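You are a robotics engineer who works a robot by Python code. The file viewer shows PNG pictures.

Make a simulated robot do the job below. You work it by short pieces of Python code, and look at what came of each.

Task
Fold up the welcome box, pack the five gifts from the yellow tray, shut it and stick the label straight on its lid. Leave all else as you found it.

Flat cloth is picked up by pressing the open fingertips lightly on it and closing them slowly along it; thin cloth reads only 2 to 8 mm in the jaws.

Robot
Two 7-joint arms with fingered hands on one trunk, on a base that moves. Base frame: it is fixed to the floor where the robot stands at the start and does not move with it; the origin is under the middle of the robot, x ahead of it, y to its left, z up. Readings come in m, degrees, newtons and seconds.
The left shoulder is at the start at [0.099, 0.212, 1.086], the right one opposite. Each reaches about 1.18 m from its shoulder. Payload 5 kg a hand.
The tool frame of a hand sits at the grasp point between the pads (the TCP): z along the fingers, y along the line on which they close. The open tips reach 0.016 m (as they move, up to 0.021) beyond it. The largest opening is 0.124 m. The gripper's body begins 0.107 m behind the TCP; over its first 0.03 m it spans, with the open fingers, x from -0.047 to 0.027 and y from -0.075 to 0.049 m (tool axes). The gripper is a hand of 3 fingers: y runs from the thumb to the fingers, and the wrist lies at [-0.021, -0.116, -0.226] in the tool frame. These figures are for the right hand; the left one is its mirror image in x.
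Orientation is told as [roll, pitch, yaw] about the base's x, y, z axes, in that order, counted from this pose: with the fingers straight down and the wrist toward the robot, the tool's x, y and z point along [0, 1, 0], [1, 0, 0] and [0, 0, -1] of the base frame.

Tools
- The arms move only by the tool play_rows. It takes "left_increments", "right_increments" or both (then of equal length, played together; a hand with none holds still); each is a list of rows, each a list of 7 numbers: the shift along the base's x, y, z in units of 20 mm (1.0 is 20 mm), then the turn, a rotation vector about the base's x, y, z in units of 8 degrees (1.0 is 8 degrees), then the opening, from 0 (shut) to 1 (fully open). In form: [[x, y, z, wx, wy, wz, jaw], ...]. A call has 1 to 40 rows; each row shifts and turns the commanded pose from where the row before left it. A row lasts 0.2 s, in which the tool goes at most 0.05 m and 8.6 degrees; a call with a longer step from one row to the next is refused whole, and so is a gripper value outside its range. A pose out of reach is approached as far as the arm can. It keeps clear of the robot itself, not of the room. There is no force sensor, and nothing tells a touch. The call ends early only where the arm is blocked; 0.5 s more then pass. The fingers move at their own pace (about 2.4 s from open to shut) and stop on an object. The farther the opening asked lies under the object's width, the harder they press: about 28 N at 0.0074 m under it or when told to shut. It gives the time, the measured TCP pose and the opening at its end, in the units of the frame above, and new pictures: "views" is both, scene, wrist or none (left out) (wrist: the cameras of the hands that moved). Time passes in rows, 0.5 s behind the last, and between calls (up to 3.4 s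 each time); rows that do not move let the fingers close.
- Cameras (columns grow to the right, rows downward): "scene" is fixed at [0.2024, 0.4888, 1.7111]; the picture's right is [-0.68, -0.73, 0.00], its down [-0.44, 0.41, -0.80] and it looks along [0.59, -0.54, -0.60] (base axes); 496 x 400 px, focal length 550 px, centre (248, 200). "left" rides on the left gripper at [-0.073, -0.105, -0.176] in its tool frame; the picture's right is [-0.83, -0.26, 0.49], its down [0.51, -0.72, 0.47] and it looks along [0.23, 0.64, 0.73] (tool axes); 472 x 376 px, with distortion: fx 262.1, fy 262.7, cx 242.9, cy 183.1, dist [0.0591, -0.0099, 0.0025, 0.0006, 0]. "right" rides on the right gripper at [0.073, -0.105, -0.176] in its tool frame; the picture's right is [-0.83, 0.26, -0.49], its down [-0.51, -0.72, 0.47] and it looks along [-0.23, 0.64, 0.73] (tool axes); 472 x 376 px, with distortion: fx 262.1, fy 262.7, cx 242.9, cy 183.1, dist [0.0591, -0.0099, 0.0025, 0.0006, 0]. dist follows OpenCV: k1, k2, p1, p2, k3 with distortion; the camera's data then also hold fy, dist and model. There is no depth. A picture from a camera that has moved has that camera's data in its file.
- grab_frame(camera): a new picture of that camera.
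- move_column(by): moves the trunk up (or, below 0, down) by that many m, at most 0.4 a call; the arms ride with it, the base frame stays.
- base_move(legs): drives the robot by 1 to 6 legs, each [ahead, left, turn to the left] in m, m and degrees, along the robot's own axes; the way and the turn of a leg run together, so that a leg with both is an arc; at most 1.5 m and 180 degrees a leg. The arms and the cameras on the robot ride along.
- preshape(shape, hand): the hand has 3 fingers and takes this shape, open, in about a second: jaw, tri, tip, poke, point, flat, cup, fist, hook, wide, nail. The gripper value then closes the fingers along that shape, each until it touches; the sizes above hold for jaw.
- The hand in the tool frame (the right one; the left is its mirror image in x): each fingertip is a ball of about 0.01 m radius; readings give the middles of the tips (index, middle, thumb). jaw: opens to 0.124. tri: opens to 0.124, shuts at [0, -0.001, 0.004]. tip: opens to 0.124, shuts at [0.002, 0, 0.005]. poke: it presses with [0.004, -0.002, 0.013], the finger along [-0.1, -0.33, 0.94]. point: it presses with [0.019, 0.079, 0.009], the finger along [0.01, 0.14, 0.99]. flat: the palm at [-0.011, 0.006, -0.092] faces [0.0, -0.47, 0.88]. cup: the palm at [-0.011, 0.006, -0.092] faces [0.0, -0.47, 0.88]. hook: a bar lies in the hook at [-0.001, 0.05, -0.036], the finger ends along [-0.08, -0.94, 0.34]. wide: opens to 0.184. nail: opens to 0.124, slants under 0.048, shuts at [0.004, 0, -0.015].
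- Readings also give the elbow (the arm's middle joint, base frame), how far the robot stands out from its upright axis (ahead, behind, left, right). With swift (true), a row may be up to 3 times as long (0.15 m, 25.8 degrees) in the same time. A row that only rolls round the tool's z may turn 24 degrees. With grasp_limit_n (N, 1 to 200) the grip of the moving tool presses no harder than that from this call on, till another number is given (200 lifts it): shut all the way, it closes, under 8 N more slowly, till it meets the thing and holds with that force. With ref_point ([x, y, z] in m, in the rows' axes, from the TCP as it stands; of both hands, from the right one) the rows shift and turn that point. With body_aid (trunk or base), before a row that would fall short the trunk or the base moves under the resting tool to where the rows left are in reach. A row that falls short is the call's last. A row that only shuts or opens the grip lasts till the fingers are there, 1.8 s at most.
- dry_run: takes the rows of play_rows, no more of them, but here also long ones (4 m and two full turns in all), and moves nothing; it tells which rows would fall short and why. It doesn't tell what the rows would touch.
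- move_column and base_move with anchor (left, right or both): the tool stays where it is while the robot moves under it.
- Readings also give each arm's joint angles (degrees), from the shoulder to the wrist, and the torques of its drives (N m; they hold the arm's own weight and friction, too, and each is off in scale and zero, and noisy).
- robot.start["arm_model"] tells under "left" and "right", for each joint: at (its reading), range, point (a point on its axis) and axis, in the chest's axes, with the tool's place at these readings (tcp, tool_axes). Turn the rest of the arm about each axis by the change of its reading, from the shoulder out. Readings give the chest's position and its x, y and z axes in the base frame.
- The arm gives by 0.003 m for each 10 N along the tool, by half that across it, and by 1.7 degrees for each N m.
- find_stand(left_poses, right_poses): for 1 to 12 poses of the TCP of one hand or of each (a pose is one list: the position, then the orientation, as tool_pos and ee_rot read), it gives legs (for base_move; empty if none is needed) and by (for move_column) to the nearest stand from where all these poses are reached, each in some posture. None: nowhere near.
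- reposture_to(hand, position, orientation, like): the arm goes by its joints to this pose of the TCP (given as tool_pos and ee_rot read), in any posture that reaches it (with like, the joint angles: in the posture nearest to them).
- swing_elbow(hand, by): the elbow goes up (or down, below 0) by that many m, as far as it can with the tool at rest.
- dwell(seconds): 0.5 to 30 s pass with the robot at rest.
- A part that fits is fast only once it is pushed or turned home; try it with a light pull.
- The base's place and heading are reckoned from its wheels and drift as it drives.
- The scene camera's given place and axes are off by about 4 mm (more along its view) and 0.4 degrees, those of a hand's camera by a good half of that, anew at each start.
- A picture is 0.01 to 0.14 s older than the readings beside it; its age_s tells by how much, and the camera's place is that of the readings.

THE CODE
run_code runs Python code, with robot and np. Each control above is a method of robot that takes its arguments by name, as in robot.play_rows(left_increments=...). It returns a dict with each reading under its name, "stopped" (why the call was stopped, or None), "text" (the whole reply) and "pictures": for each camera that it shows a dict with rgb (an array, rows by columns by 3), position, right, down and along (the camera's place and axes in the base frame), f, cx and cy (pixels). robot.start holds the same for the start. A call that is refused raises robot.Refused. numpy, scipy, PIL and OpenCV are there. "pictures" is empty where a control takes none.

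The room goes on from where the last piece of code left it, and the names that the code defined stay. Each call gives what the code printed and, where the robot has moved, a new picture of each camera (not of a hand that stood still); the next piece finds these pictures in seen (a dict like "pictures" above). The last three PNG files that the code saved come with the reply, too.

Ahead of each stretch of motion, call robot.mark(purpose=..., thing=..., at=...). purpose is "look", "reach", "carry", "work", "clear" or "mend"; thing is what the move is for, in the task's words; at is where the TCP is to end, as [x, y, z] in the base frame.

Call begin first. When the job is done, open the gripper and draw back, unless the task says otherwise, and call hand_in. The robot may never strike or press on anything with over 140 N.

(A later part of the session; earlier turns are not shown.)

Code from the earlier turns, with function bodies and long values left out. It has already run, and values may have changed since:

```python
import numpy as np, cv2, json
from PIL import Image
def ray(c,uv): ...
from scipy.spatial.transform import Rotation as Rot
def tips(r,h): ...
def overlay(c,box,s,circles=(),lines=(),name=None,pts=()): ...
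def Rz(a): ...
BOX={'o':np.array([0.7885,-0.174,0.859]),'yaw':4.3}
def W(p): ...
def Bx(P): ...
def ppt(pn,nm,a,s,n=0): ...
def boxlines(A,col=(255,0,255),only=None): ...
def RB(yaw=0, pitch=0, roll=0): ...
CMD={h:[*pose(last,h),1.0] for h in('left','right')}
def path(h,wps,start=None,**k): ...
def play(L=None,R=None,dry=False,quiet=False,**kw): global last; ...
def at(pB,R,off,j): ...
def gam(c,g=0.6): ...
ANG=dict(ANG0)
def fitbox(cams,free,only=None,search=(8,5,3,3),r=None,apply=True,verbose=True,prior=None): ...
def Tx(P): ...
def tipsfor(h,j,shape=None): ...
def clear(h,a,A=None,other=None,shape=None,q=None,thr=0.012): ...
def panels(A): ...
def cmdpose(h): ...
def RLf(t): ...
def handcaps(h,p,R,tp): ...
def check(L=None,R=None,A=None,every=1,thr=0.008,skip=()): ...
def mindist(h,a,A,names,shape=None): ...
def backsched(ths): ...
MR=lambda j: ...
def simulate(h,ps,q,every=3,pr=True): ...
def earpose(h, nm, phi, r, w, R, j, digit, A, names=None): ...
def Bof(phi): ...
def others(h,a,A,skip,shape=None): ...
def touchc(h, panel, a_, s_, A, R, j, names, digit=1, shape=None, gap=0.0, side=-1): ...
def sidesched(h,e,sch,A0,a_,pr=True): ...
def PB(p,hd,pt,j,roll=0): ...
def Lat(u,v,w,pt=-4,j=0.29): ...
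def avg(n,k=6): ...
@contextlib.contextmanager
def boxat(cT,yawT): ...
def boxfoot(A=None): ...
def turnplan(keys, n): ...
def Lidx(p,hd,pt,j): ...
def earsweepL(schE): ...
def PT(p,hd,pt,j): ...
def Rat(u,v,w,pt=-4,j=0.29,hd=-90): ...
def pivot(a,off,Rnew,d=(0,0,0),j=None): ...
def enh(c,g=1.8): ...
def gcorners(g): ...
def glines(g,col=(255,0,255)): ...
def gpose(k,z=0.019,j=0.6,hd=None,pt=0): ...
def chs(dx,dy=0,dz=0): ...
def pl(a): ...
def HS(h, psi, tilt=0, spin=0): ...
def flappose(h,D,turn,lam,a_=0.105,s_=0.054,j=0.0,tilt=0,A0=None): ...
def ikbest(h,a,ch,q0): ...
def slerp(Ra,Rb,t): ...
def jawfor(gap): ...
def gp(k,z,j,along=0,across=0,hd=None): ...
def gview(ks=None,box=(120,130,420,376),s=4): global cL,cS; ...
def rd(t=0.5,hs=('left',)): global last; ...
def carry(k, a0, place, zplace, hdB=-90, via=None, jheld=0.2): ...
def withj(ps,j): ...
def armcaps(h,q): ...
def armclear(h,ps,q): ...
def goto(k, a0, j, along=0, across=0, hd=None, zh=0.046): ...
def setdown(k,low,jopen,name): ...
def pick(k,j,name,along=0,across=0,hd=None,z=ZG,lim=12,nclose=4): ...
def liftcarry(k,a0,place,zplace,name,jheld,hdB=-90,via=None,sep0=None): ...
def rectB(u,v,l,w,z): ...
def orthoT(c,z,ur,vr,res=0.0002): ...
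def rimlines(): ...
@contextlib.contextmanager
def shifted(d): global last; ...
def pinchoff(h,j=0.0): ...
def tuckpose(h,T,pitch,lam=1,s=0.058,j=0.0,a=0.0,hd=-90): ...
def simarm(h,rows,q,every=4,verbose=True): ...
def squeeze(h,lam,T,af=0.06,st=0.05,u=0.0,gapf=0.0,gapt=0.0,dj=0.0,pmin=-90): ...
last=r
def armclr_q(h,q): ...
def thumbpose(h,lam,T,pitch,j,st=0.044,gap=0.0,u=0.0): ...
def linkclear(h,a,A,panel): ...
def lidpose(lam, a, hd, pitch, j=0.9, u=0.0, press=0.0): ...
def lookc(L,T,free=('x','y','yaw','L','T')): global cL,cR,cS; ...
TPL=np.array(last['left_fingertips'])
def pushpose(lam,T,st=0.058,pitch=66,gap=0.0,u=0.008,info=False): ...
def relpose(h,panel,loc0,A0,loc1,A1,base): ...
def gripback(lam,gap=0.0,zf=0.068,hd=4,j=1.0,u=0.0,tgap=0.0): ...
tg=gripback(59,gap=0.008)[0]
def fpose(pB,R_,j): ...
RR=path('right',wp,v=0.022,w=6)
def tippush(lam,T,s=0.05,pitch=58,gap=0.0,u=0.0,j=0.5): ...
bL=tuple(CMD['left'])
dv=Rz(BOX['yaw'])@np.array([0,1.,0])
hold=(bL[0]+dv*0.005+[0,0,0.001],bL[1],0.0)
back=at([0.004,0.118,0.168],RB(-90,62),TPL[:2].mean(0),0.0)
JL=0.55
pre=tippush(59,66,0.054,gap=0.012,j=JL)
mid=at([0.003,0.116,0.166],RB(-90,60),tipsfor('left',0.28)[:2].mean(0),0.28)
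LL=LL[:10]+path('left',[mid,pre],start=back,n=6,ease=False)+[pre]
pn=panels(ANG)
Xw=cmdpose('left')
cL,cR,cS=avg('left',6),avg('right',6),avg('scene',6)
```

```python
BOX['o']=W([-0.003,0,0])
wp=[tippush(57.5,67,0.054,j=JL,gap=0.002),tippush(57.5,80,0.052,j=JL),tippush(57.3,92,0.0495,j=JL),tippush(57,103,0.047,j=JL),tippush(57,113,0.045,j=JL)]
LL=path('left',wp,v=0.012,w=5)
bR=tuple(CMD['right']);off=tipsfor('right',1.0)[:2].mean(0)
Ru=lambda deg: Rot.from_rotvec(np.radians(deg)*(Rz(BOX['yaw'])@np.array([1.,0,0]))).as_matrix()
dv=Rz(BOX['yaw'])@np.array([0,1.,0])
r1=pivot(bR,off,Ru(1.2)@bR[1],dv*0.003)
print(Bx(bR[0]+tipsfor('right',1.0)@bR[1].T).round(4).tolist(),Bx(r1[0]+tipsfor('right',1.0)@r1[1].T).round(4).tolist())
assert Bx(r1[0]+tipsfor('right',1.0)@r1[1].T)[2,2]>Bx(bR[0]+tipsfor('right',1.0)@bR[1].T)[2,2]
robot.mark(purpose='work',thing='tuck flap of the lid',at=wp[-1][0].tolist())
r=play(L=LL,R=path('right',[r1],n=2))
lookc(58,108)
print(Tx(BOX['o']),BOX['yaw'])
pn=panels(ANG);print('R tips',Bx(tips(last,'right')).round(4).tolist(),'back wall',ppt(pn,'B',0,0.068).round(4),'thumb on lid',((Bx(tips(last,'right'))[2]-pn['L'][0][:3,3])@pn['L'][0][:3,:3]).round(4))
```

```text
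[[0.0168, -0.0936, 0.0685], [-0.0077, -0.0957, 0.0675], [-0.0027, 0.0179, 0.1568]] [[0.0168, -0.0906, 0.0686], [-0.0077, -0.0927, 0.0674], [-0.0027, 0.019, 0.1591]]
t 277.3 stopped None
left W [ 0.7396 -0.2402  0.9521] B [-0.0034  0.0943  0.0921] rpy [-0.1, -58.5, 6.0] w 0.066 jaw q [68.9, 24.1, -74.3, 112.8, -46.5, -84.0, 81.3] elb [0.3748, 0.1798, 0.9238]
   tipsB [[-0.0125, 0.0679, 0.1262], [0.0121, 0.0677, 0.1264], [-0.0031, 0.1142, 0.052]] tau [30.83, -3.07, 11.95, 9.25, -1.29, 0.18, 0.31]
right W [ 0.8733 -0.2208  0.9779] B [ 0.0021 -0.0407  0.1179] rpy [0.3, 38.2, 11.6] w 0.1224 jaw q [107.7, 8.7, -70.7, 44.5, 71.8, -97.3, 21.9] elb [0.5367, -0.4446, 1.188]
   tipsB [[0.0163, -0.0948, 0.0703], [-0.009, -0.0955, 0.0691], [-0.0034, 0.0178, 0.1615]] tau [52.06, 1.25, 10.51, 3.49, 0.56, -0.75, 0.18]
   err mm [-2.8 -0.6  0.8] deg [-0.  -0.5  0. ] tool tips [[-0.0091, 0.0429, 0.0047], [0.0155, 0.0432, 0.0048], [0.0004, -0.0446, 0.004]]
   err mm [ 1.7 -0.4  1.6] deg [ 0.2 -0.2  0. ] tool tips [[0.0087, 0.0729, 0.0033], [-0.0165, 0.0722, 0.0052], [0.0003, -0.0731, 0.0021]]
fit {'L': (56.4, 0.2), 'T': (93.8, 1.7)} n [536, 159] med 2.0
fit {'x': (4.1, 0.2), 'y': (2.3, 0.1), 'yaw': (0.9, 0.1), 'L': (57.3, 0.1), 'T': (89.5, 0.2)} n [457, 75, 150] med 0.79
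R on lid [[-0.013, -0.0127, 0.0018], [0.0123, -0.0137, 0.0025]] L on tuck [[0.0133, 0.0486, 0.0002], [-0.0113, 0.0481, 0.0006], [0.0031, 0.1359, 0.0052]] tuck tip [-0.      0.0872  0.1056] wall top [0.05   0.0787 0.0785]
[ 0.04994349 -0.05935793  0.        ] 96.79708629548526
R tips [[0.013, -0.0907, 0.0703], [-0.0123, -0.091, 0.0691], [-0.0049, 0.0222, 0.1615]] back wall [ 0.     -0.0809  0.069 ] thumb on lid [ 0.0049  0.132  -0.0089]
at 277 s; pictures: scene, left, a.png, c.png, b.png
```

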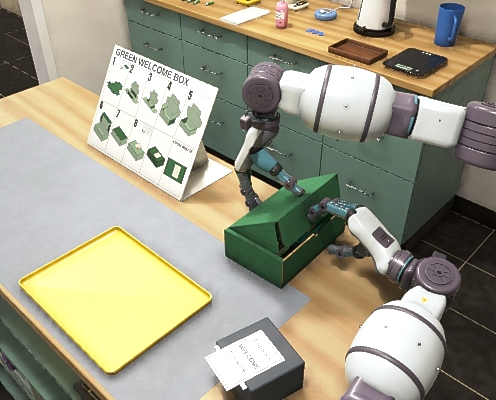

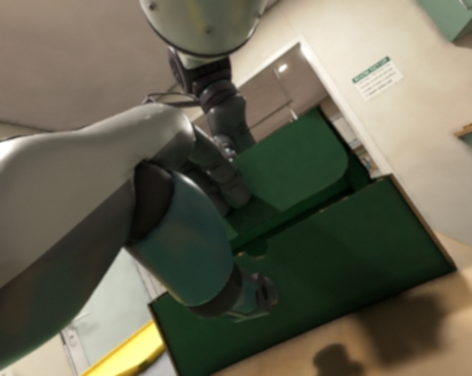

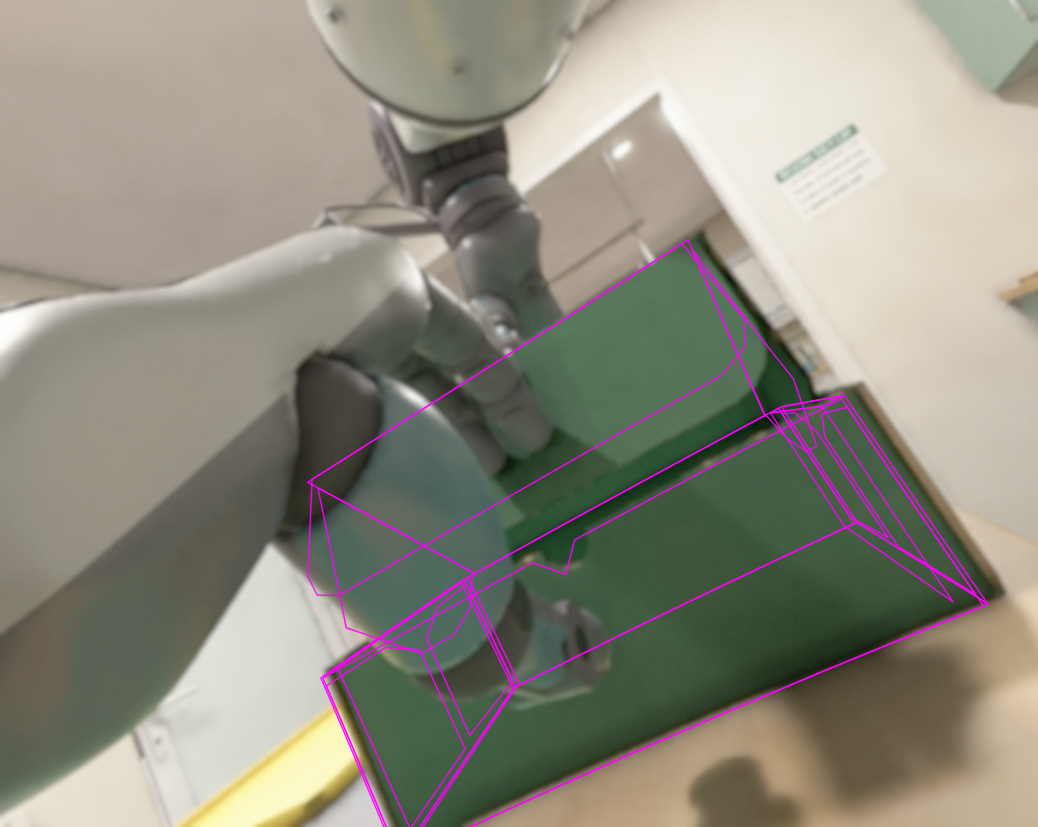

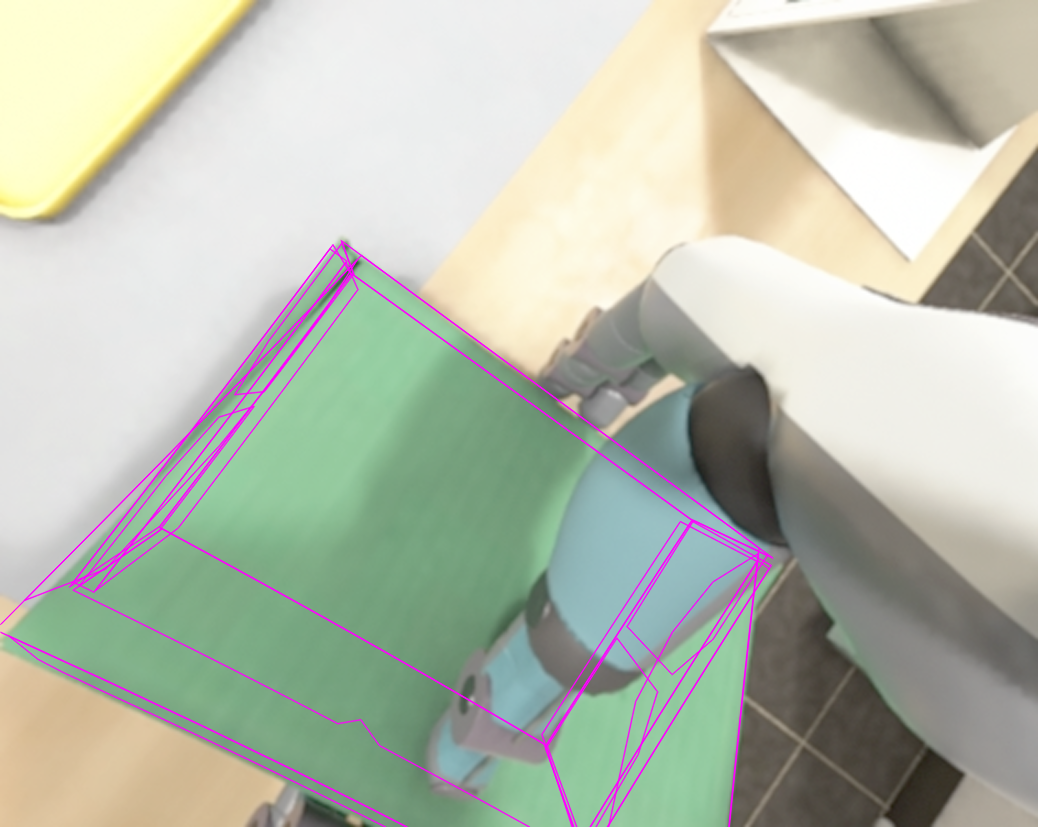

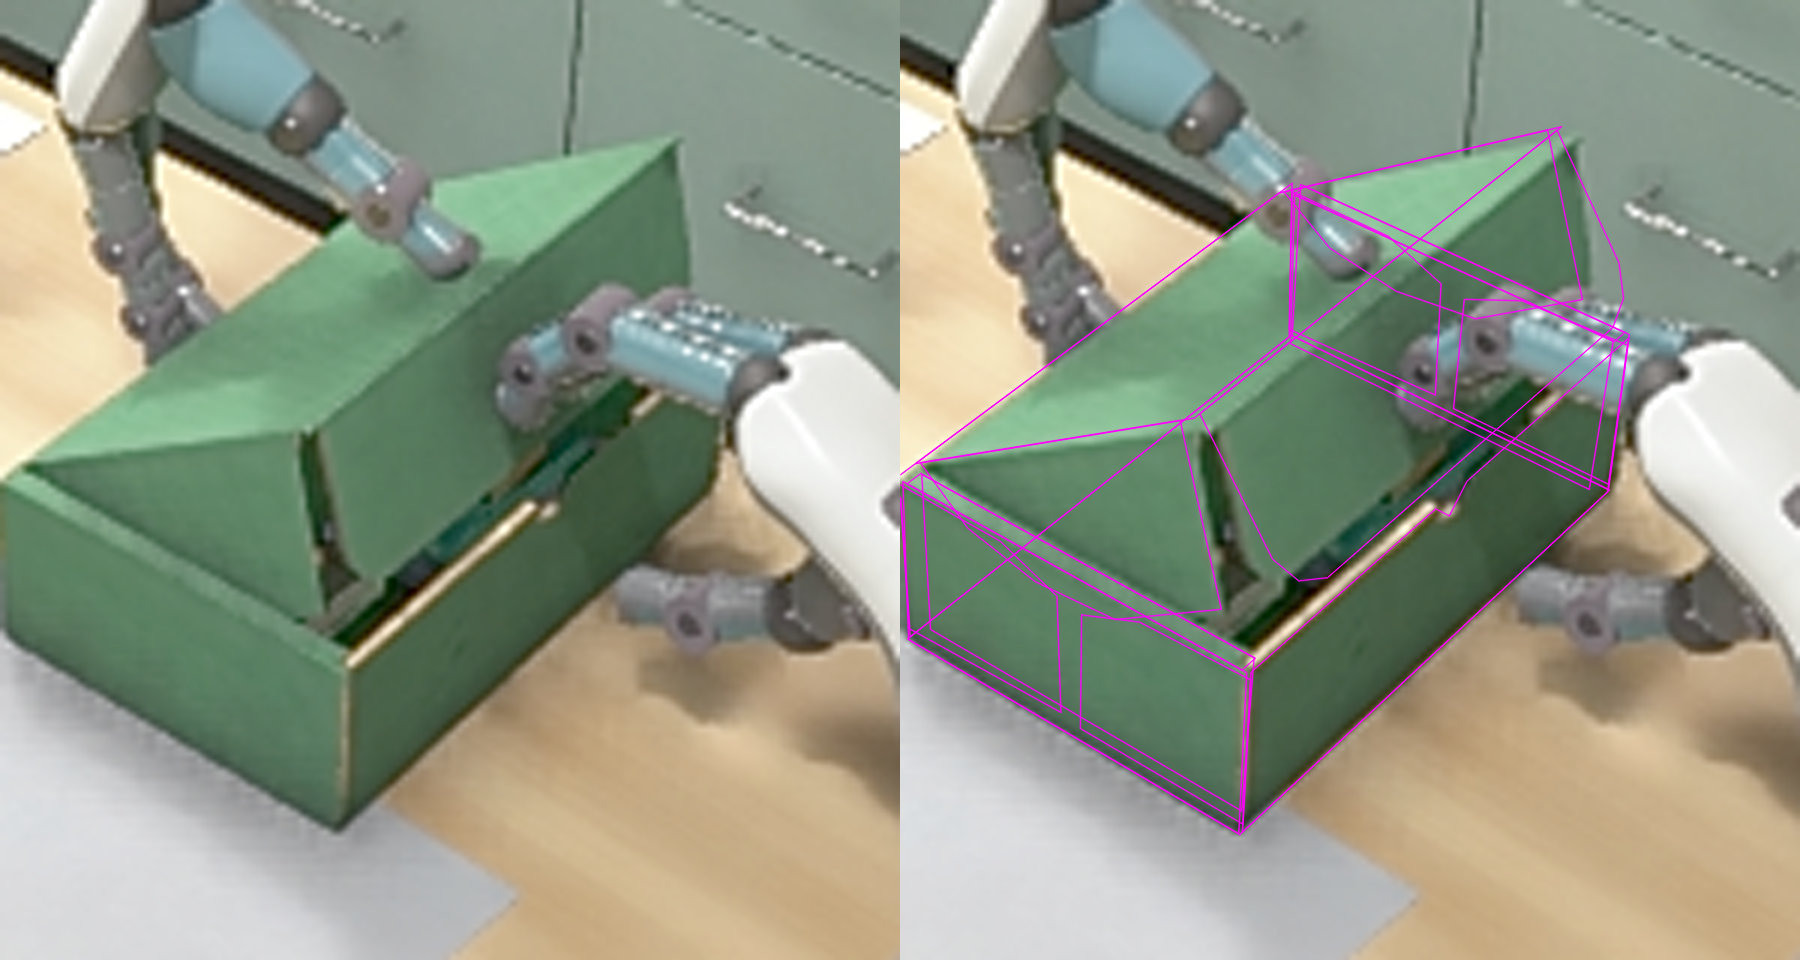

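```python
cL,cR,cS=avg('left',10),avg('right',6),avg('scene',10)
def vzline(c,pts):
    o=Bx(np.array(c['position']));ds=[]
    for uv in pts:
        d=ray(c,uv);d=d[1] if isinstance(d,tuple) else d
        d=np.array(d).ravel()@Rz(BOX['yaw']);ds.append(d[1:]/np.linalg.norm(d[1:]))
    return o[1:],np.mean(ds,0),np.degrees(np.arctan2(np.array(ds)[:,1],-np.array(ds)[:,0])).round(2)
def vzcut(a,b):
    t=np.linalg.solve(np.c_[a[1],-b[1]],b[0]-a[0]);return (a[0]+t[0]*a[1]).round(4),a[2],b[2]
def strong(c,lo=0,hi=90):
    c=dict(c);c['rgb']=(np.clip((c['rgb'].astype(float)-lo)/(hi-lo),0,1)**0.8*255).astype(np.uint8);return c
overlay(strong(cL),(220,90,420,290),6,name='a.png');overlay(strong(cS,0,140),(265,195,345,270),14,name='b.png')
```

```text
at 277 s; pictures: a.png, b.png
```

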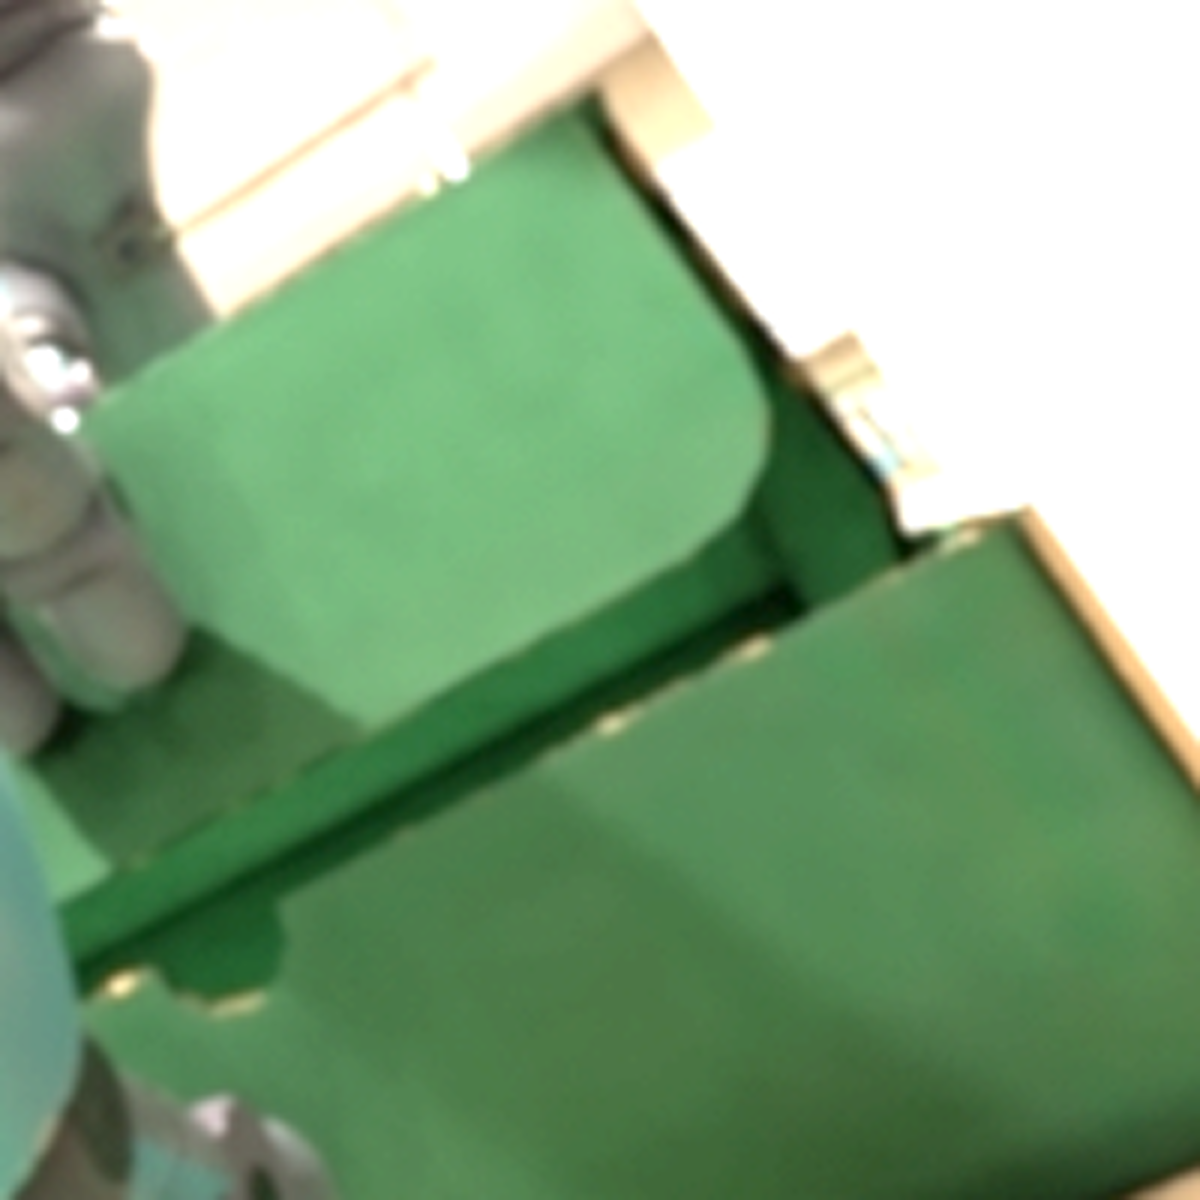

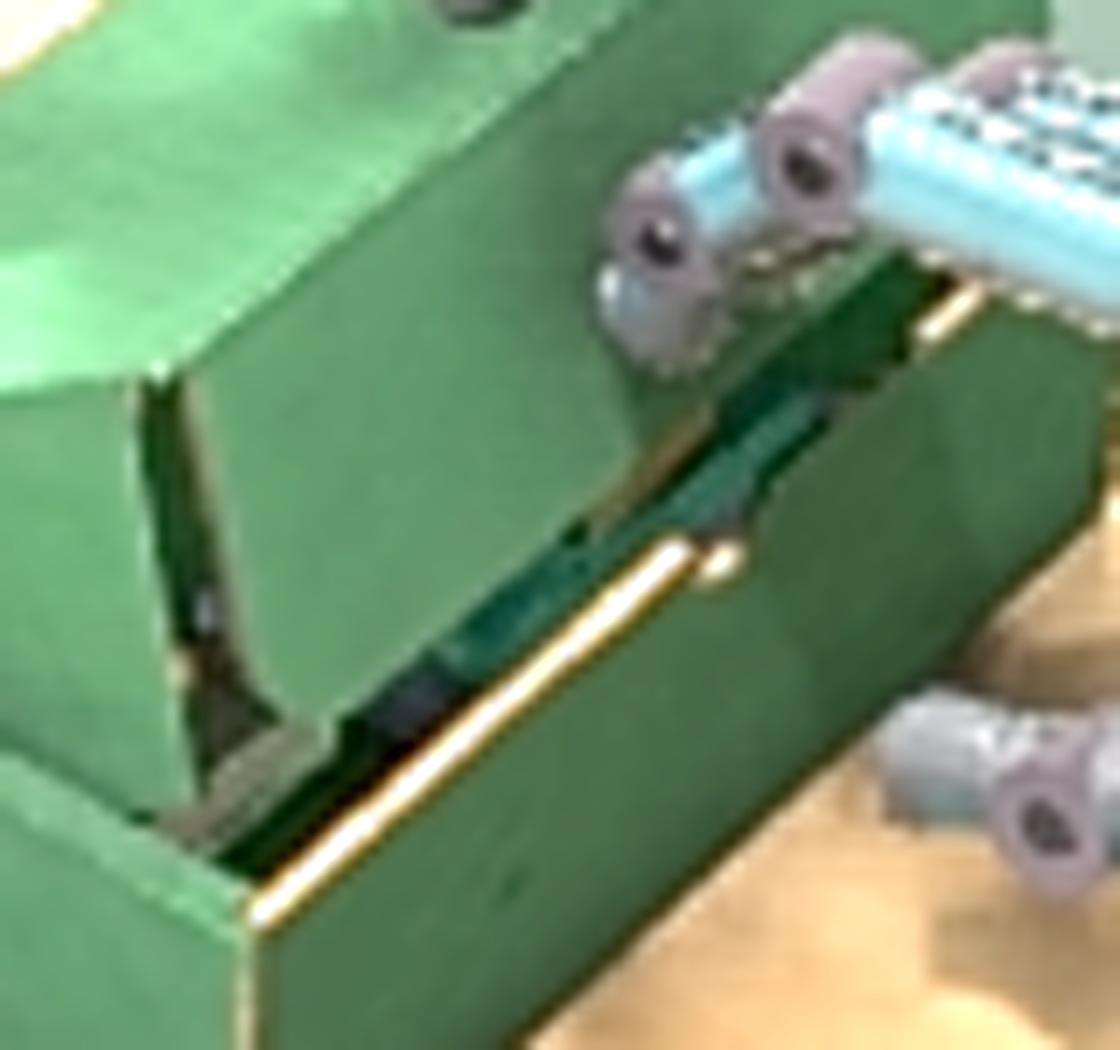

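```python
def U(o,s,pts): return [(o[0]+(x+.5)/s-.5,o[1]+(y+.5)/s-.5) for x,y in pts]
oL,oS_=(220,90),(265,195)
tipE=vzcut(vzline(cL,U(oL,6,[(90,890),(400,715),(660,572)])),vzline(cS,U(oS_,14,[(360,707),(560,537),(860,288)])))
wallE=vzcut(vzline(cL,U(oL,6,[(320,880),(610,725),(760,648)])),vzline(cS,U(oS_,14,[(270,905),(480,727),(670,558)])))
creaseE=vzcut(vzline(cL,U(oL,6,[(150,372),(350,247),(540,125)])),vzline(cS,U(oS_,14,[(230,340),(400,200),(580,55)])))
print('tip',tipE);print('wall',wallE);print('crease',creaseE)
H=ppt(panels(ANG),'L',0,0)[1:];print('hinge',H)
for nm,e in(('tip',tipE),('wall',wallE),('crease',creaseE)):
    d=e[0]-H;print(nm,'r',np.linalg.norm(d).round(4),'ang',np.degrees(np.arctan2(d[0],d[1])).round(1))
d=tipE[0]-creaseE[0];print('tuck len',np.linalg.norm(d),'dir',np.degrees(np.arctan2(d[0],d[1])))
```

```text
tip (array([0.0712, 0.0947]), array([-0.17, -0.12, -0.14]), array([-57.87, -57.89, -57.98]))
wall (array([0.0771, 0.0798]), array([-3.86, -3.86, -3.93]), array([-58.7 , -58.75, -58.74]))
crease (array([0.0531, 0.1637]), array([15.21, 15.13, 15.14]), array([-54.42, -54.39, -54.39]))
hinge [-0.08122216  0.07895248]
tip r 0.1532 ang 84.1
wall r 0.1583 ang 89.7
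crease r 0.1588 ang 57.8
tuck len 0.07133449376003169 dir 165.30140708470134
at 277 s; pictures: none, as the robot has not moved
```

```python
ANG.update(T=108,L=58)
def rotH(pB,deg,dr=0.0):
    d=pB[1:]-H;r_=np.linalg.norm(d)+dr;a=np.arctan2(d[0],d[1])+np.radians(deg);return np.array([pB[0],H[0]+r_*np.sin(a),H[1]+r_*np.cos(a)])
bL=tuple(CMD['left']);bR=tuple(CMD['right']);f0=Bx(tips(last,'left'))[:2].mean(0)
LL=[];RR=[]
for deg,dr in((1.5,-0.0015),(4.5,-0.002),(7.5,-0.002),(10,-0.002)):
    LL.append((bL[0]+Rz(BOX['yaw'])@(rotH(f0,deg,dr)-f0),bL[1],bL[2]));RR.append(pivot(bR,off,Ru(-deg*0.91)@bR[1]))
print([Bx(a[0]+tipsfor('left',JL)@a[1].T).round(3).tolist() for a in LL[-1:]],[Bx(a[0]+tipsfor('right',1.0)@a[1].T).round(3).tolist() for a in RR[-1:]])
check(L=LL,R=RR,A=[{'L':58+d} for d in(1.5,4.5,7.5,10)],thr=0.02,skip=('T','L','B'))
print(simarm('left',LL,np.array(last['left_joint angles']),verbose=False))
robot.mark(purpose='work',thing='lid',at=RR[-1][0].tolist())
r=play(L=LL,R=RR)
cL,cR,cS=avg('left',6),avg('right',3),avg('scene',6)
overlay(strong(cL),(200,70,440,290),5,name='a.png');overlay(strong(cS,0,140),(225,170,365,295),8,name='b.png')
```

```text
[[[-0.013, 0.073, 0.097], [0.011, 0.073, 0.098], [-0.003, 0.121, 0.024]]] [[[0.014, -0.086, 0.068], [-0.011, -0.088, 0.068], [-0.004, 0.036, 0.14]]]
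2  L {F: (idx2, 16)}
3  L {table: (thb2, 14), F: (idx2, 9)}
rows 4 worst 9 ('left', [68.0, 24.0, -75.0, 111.0, -48.0, -83.0, 84.0], [0.37, 0.18, 0.92]) ('right', [105.0, 16.0, -71.0, 60.0, 68.0, -92.0, 30.0], [0.53, -0.5, 1.17])
(array([ 67.51161302,  24.12173027, -75.37469048, 110.81358587,
       -48.16599831, -83.3228271 ,  83.54378498]), {'margin': 31, 'err': np.float64(0.0001), 'clear': np.float64(0.015), 'dq': 1})
t 278.6 stopped None
left W [ 0.7369 -0.2395  0.9261] B [-0.0028  0.1013  0.0661] rpy [-0.1, -58.3, 5.9] w 0.0671 jaw q [67.7, 24.3, -75.7, 111.1, -48.4, -83.5, 83.7] elb [0.3691, 0.1825, 0.9165]
   tipsB [[-0.0113, 0.0746, 0.1009], [0.0123, 0.0743, 0.1003], [-0.0021, 0.1213, 0.0261]] tau [31.16, -3.64, 12.38, 9.28, -1.57, -0.32, 0.18]
right W [ 0.8662 -0.2204  0.9693] B [ 0.0009 -0.0293  0.1093] rpy [-0.8, 29.3, 11.0] w 0.1138 jaw q [105.7, 15.6, -72.1, 59.8, 69.0, -91.2, 29.7] elb [0.5291, -0.4993, 1.1742]
   tipsB [[0.0142, -0.0873, 0.0719], [-0.0108, -0.0904, 0.0699], [-0.0036, 0.0353, 0.1432]] tau [49.87, 0.73, 12.23, 3.12, 0.62, -0.82, 0.0]
   err mm [-1.6  0.6  2.4] deg [-0.  -0.3 -0.1] tool tips [[-0.0081, 0.0437, 0.0046], [0.0155, 0.0432, 0.0048], [0.0004, -0.0446, 0.004]]
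   err mm [1.6 0.8 1.9] deg [-0.1 -0.1  0. ] tool tips [[0.0091, 0.0696, 0.0037], [-0.0161, 0.0716, 0.0052], [0.0003, -0.0731, 0.0021]]
at 279 s; pictures: scene, right, left, a.png, b.png
```

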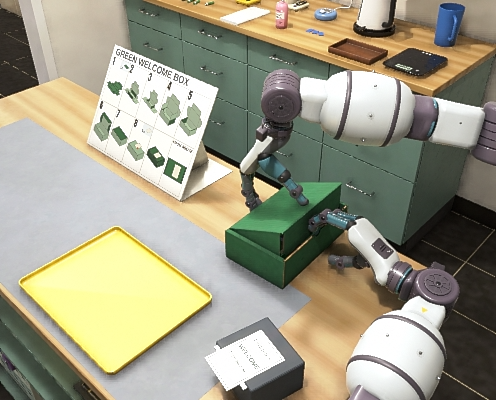

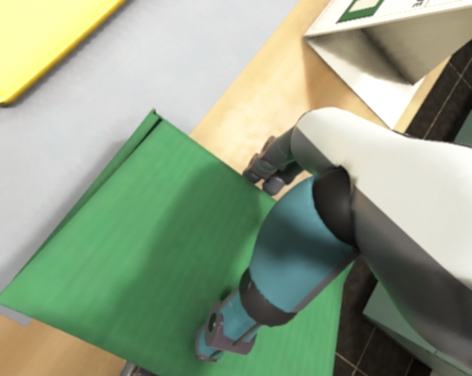

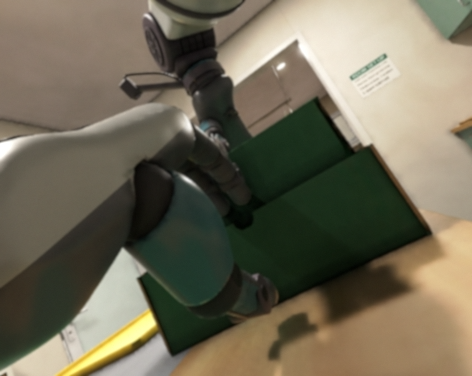

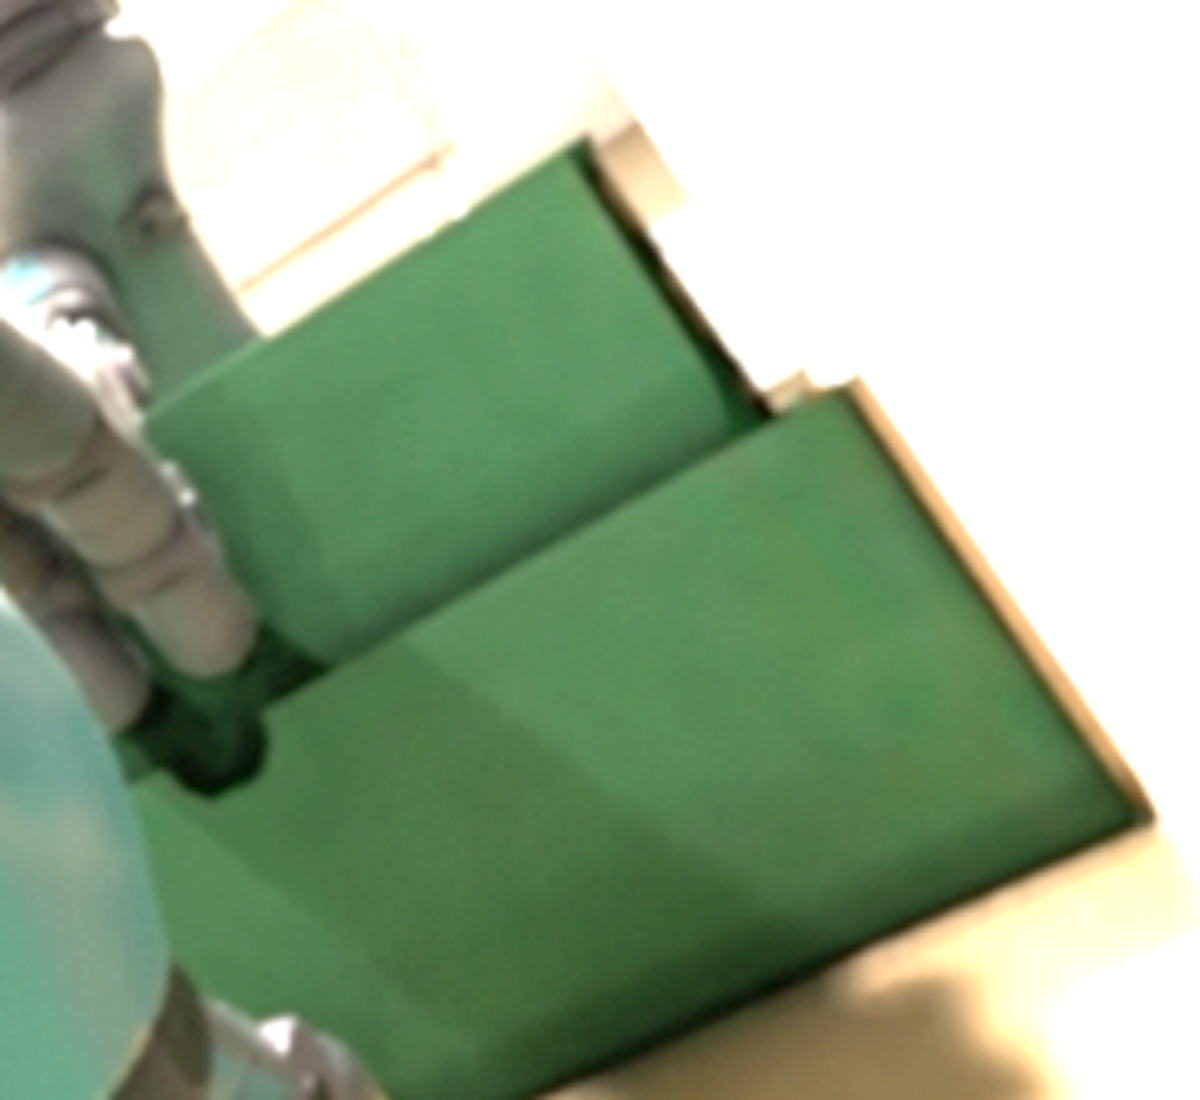

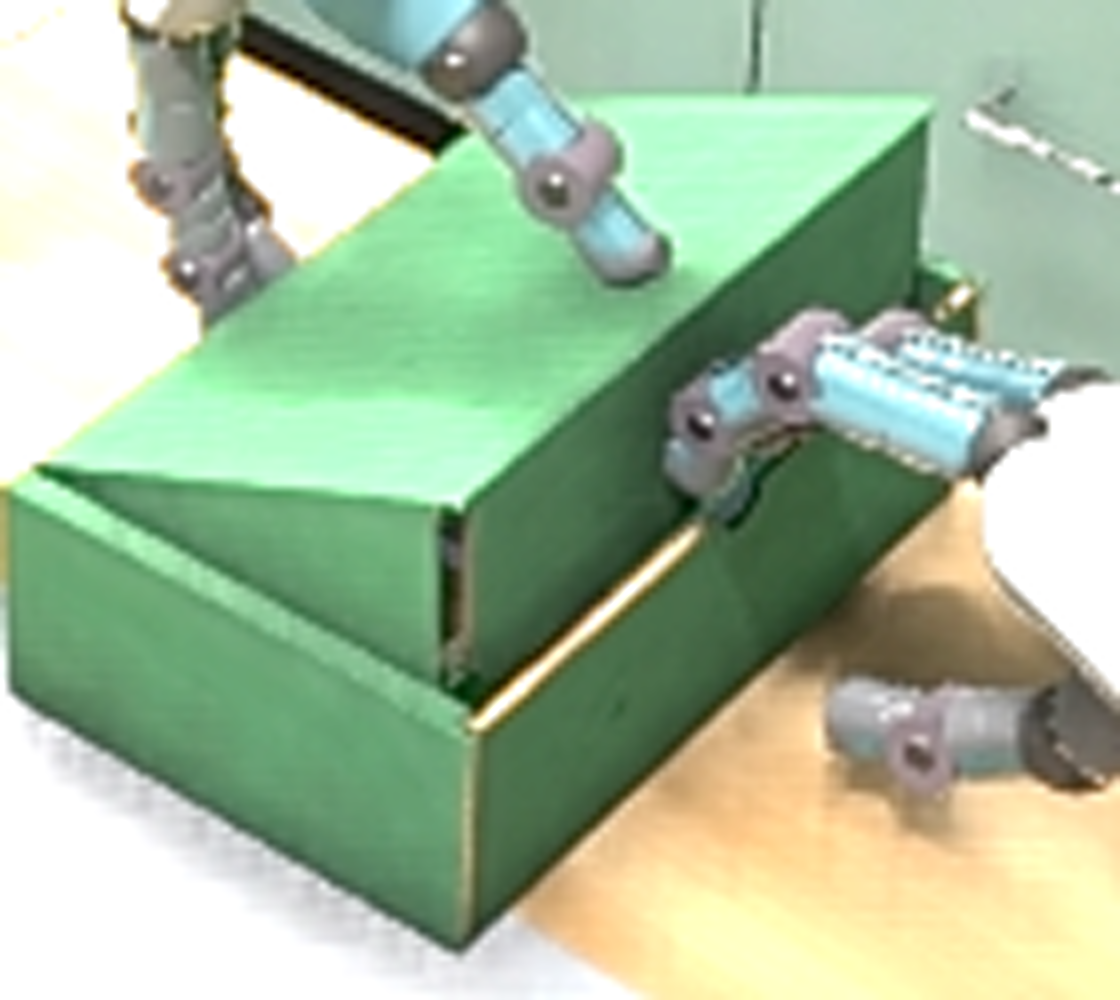

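```python
bL=tuple(CMD['left']);bR=tuple(CMD['right'])
LL=path('left',[(bL[0]+dv*0.012+[0,0,0.002],bL[1],JL),(bL[0]+dv*0.03+[0,0,0.014],bL[1],JL),(W([0.03,0.16,0.115]),RB(-100,52),0.45)],v=0.02)
RR=[bR]+[pivot(bR,off,Ru(-d)@bR[1],-dv*0.002*d/22) for d in(2,6,10,14,17.5,20,21.5)]
print(len(LL),Bx(RR[-1][0]+tipsfor('right',1.0)@RR[-1][1].T).round(3))
check(L=LL,R=RR,A=[{'L':68+d*1.08,'T':104-d*0.65} for d in(0,2,6,10,14,17.5,20,21.5)],thr=0.008,skip=('L','B'))
robot.mark(purpose='work',thing='lid',at=RR[-1][0].tolist())
r=play(L=LL,R=RR)
ANG.update(L=91,T=90)
cL,cR,cS=avg('left',6),avg('right',3),avg('scene',6)
overlay(gam(cL,0.6),(200,100,472,376),4,name='a.png');overlay(gam(cS,0.7),(215,170,365,295),8,name='b.png')
```

```text
6 [[ 0.014 -0.088  0.068]
 [-0.011 -0.09   0.068]
 [-0.004  0.052  0.09 ]]
0  L {T: (mid2, 5)}
rows 8 worst 5 ('left', [69.0, 33.0, -73.0, 128.0, -36.0, -81.0, 77.0], [0.35, 0.25, 0.95]) ('right', [101.0, 26.0, -74.0, 84.0, 53.0, -78.0, 44.0], [0.49, -0.59, 1.14])
t 281.1 stopped None
left W [ 0.6743 -0.2151  0.9761] B [0.0289 0.1606 0.1161] rpy [0.1, -51.9, -3.1] w 0.056 jaw q [68.8, 32.8, -73.4, 127.6, -35.6, -81.7, 76.5] elb [0.3567, 0.2472, 0.9436]
   tipsB [[0.0169, 0.1358, 0.1419], [0.039, 0.1316, 0.1437], [0.0323, 0.1817, 0.0842]] tau [27.93, -0.95, 11.24, 10.09, -1.91, 0.43, 0.31]
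right W [ 0.8558 -0.2216  0.9425] B [ 0.0009 -0.0189  0.0825] rpy [-2.3, 8.3, 10.8] w 0.1155 jaw q [100.1, 26.1, -73.0, 83.6, 53.1, -78.1, 43.5] elb [0.4953, -0.5857, 1.1323]
   tipsB [[0.0148, -0.0876, 0.0681], [-0.0105, -0.0905, 0.0673], [-0.0041, 0.0503, 0.0904]] tau [44.85, 2.02, 15.89, 2.46, -0.63, 0.93, 0.28]
   err mm [-0.4 -1.2  1.1] deg [0.1 0.1 0.2] tool tips [[-0.0075, 0.0367, 0.0049], [0.015, 0.0383, 0.0041], [-0.0003, -0.0383, 0.0028]]
   err mm [-0.6  0.7 -0.3] deg [-0.1  0.3  0.3] tool tips [[0.0092, 0.0709, 0.0038], [-0.0162, 0.0721, 0.0055], [-0.0001, -0.0698, 0.0022]]
at 281 s; pictures: scene, right, left, a.png, b.png
```

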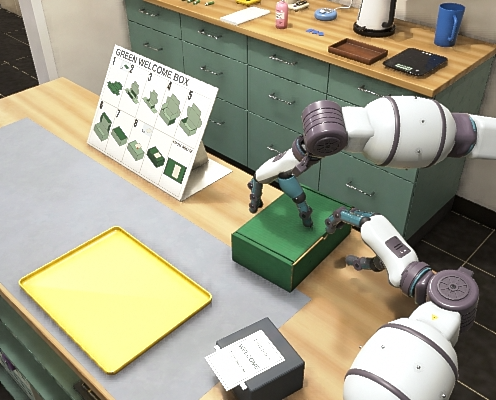

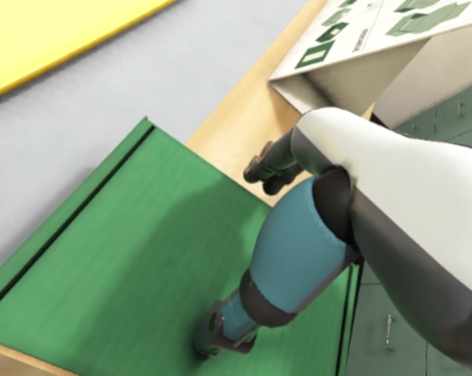

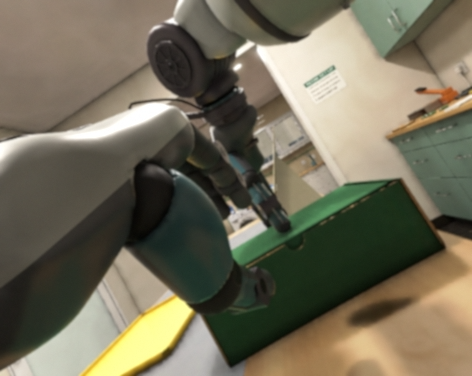

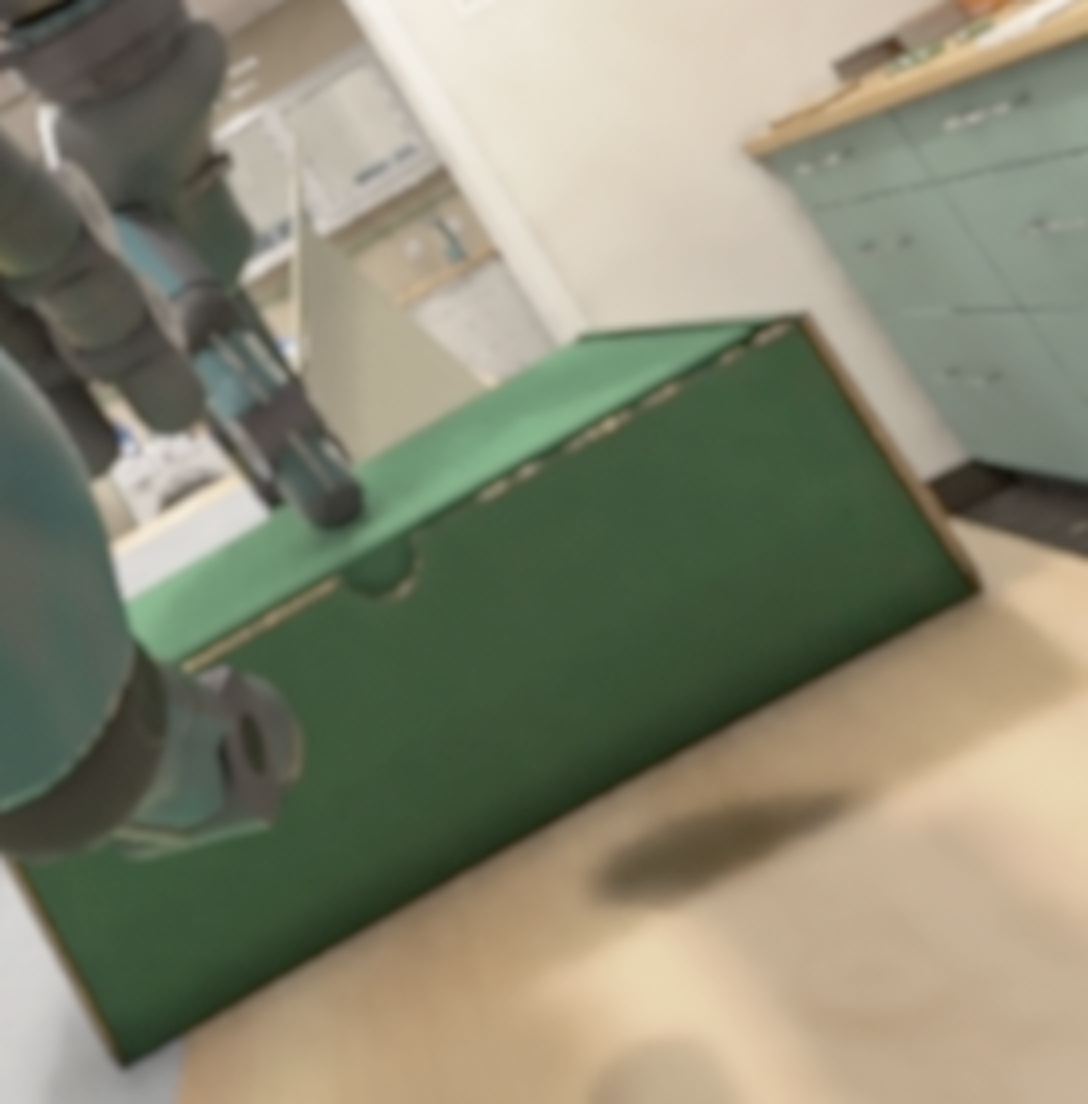

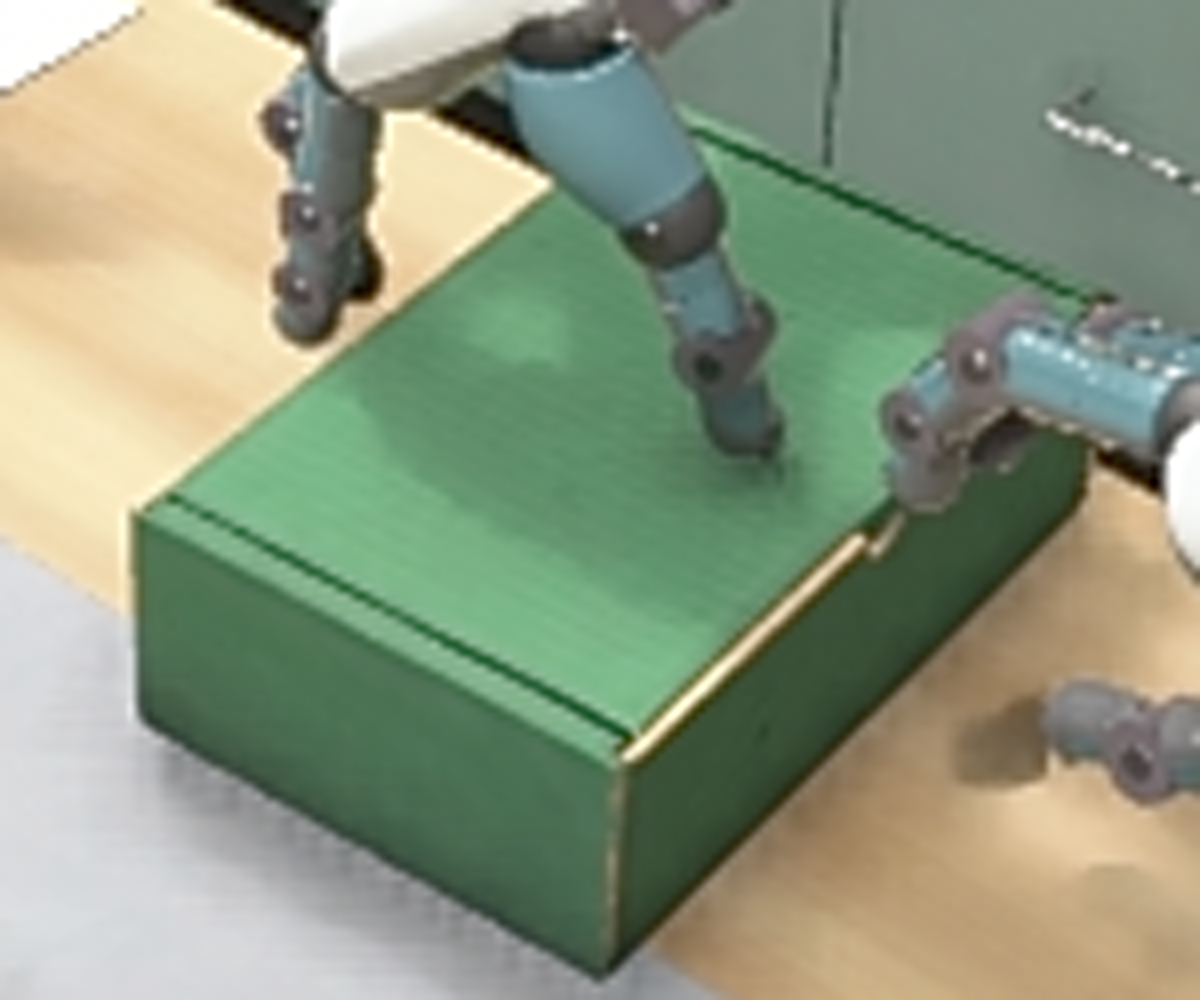

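```python
bR=tuple(CMD['right'])
cL0=avg('left',6);cS0=avg('scene',6)
r=play(R=[(bR[0]-[0,0,0.0025],bR[1],1.0),(bR[0]-[0,0,0.005],bR[1],1.0)])
cL1=avg('left',6)
robot.mark(purpose='clear',thing='lid',at=(bR[0]+[0,0,0.03]).tolist())
r=play(R=[(bR[0]+[0,0,z],bR[1],1.0) for z in(0.0,0.008,0.02,0.032)])
cL2=avg('left',6);cS=avg('scene',6)
Image.fromarray(np.concatenate([overlay(gam(c,0.6),(260,160,430,270),6) for c in(cL0,cL1,cL2)],0)).save('a.png');overlay(gam(cS,0.7),(215,170,365,295),8,name='b.png')
```

```text
t 284.5 stopped None
right W [ 0.8555 -0.2216  0.9398] B [ 0.001  -0.0186  0.0798] rpy [-2.2, 8.2, 10.5] w 0.1138 jaw q [100.4, 26.3, -74.0, 83.6, 53.3, -77.4, 44.0] elb [0.4934, -0.5845, 1.1359]
   tipsB [[0.0145, -0.0874, 0.0656], [-0.0108, -0.0901, 0.0647], [-0.0022, 0.0494, 0.087]] tau [44.74, 2.51, 15.14, 3.11, -0.4, 0.58, 0.18]
   err mm [-0.9  0.7  2. ] deg [ 0.   0.3 -0. ] tool tips [[0.0092, 0.0709, 0.0038], [-0.0162, 0.0721, 0.0055], [0.0013, -0.0684, 0.0025]]
t 285.8 stopped None
right W [ 0.8541 -0.2215  0.9746] B [ 0.0012 -0.0172  0.1146] rpy [-2.3, 7.9, 10.6] w 0.1189 jaw q [102.1, 26.3, -72.5, 84.5, 54.5, -79.9, 43.7] elb [0.4974, -0.5881, 1.1503]
   tipsB [[0.0149, -0.0861, 0.1007], [-0.0104, -0.0889, 0.0999], [-0.0034, 0.0541, 0.1223]] tau [47.2, 1.92, 15.42, 2.28, -0.6, 0.66, 0.18]
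   err mm [-2.3  0.8 -0.2] deg [-0.  -0.1  0.1] tool tips [[0.0092, 0.0709, 0.0038], [-0.0162, 0.0721, 0.0055], [0.0002, -0.0718, 0.0022]]
at 286 s; pictures: scene, right, a.png, b.png
```

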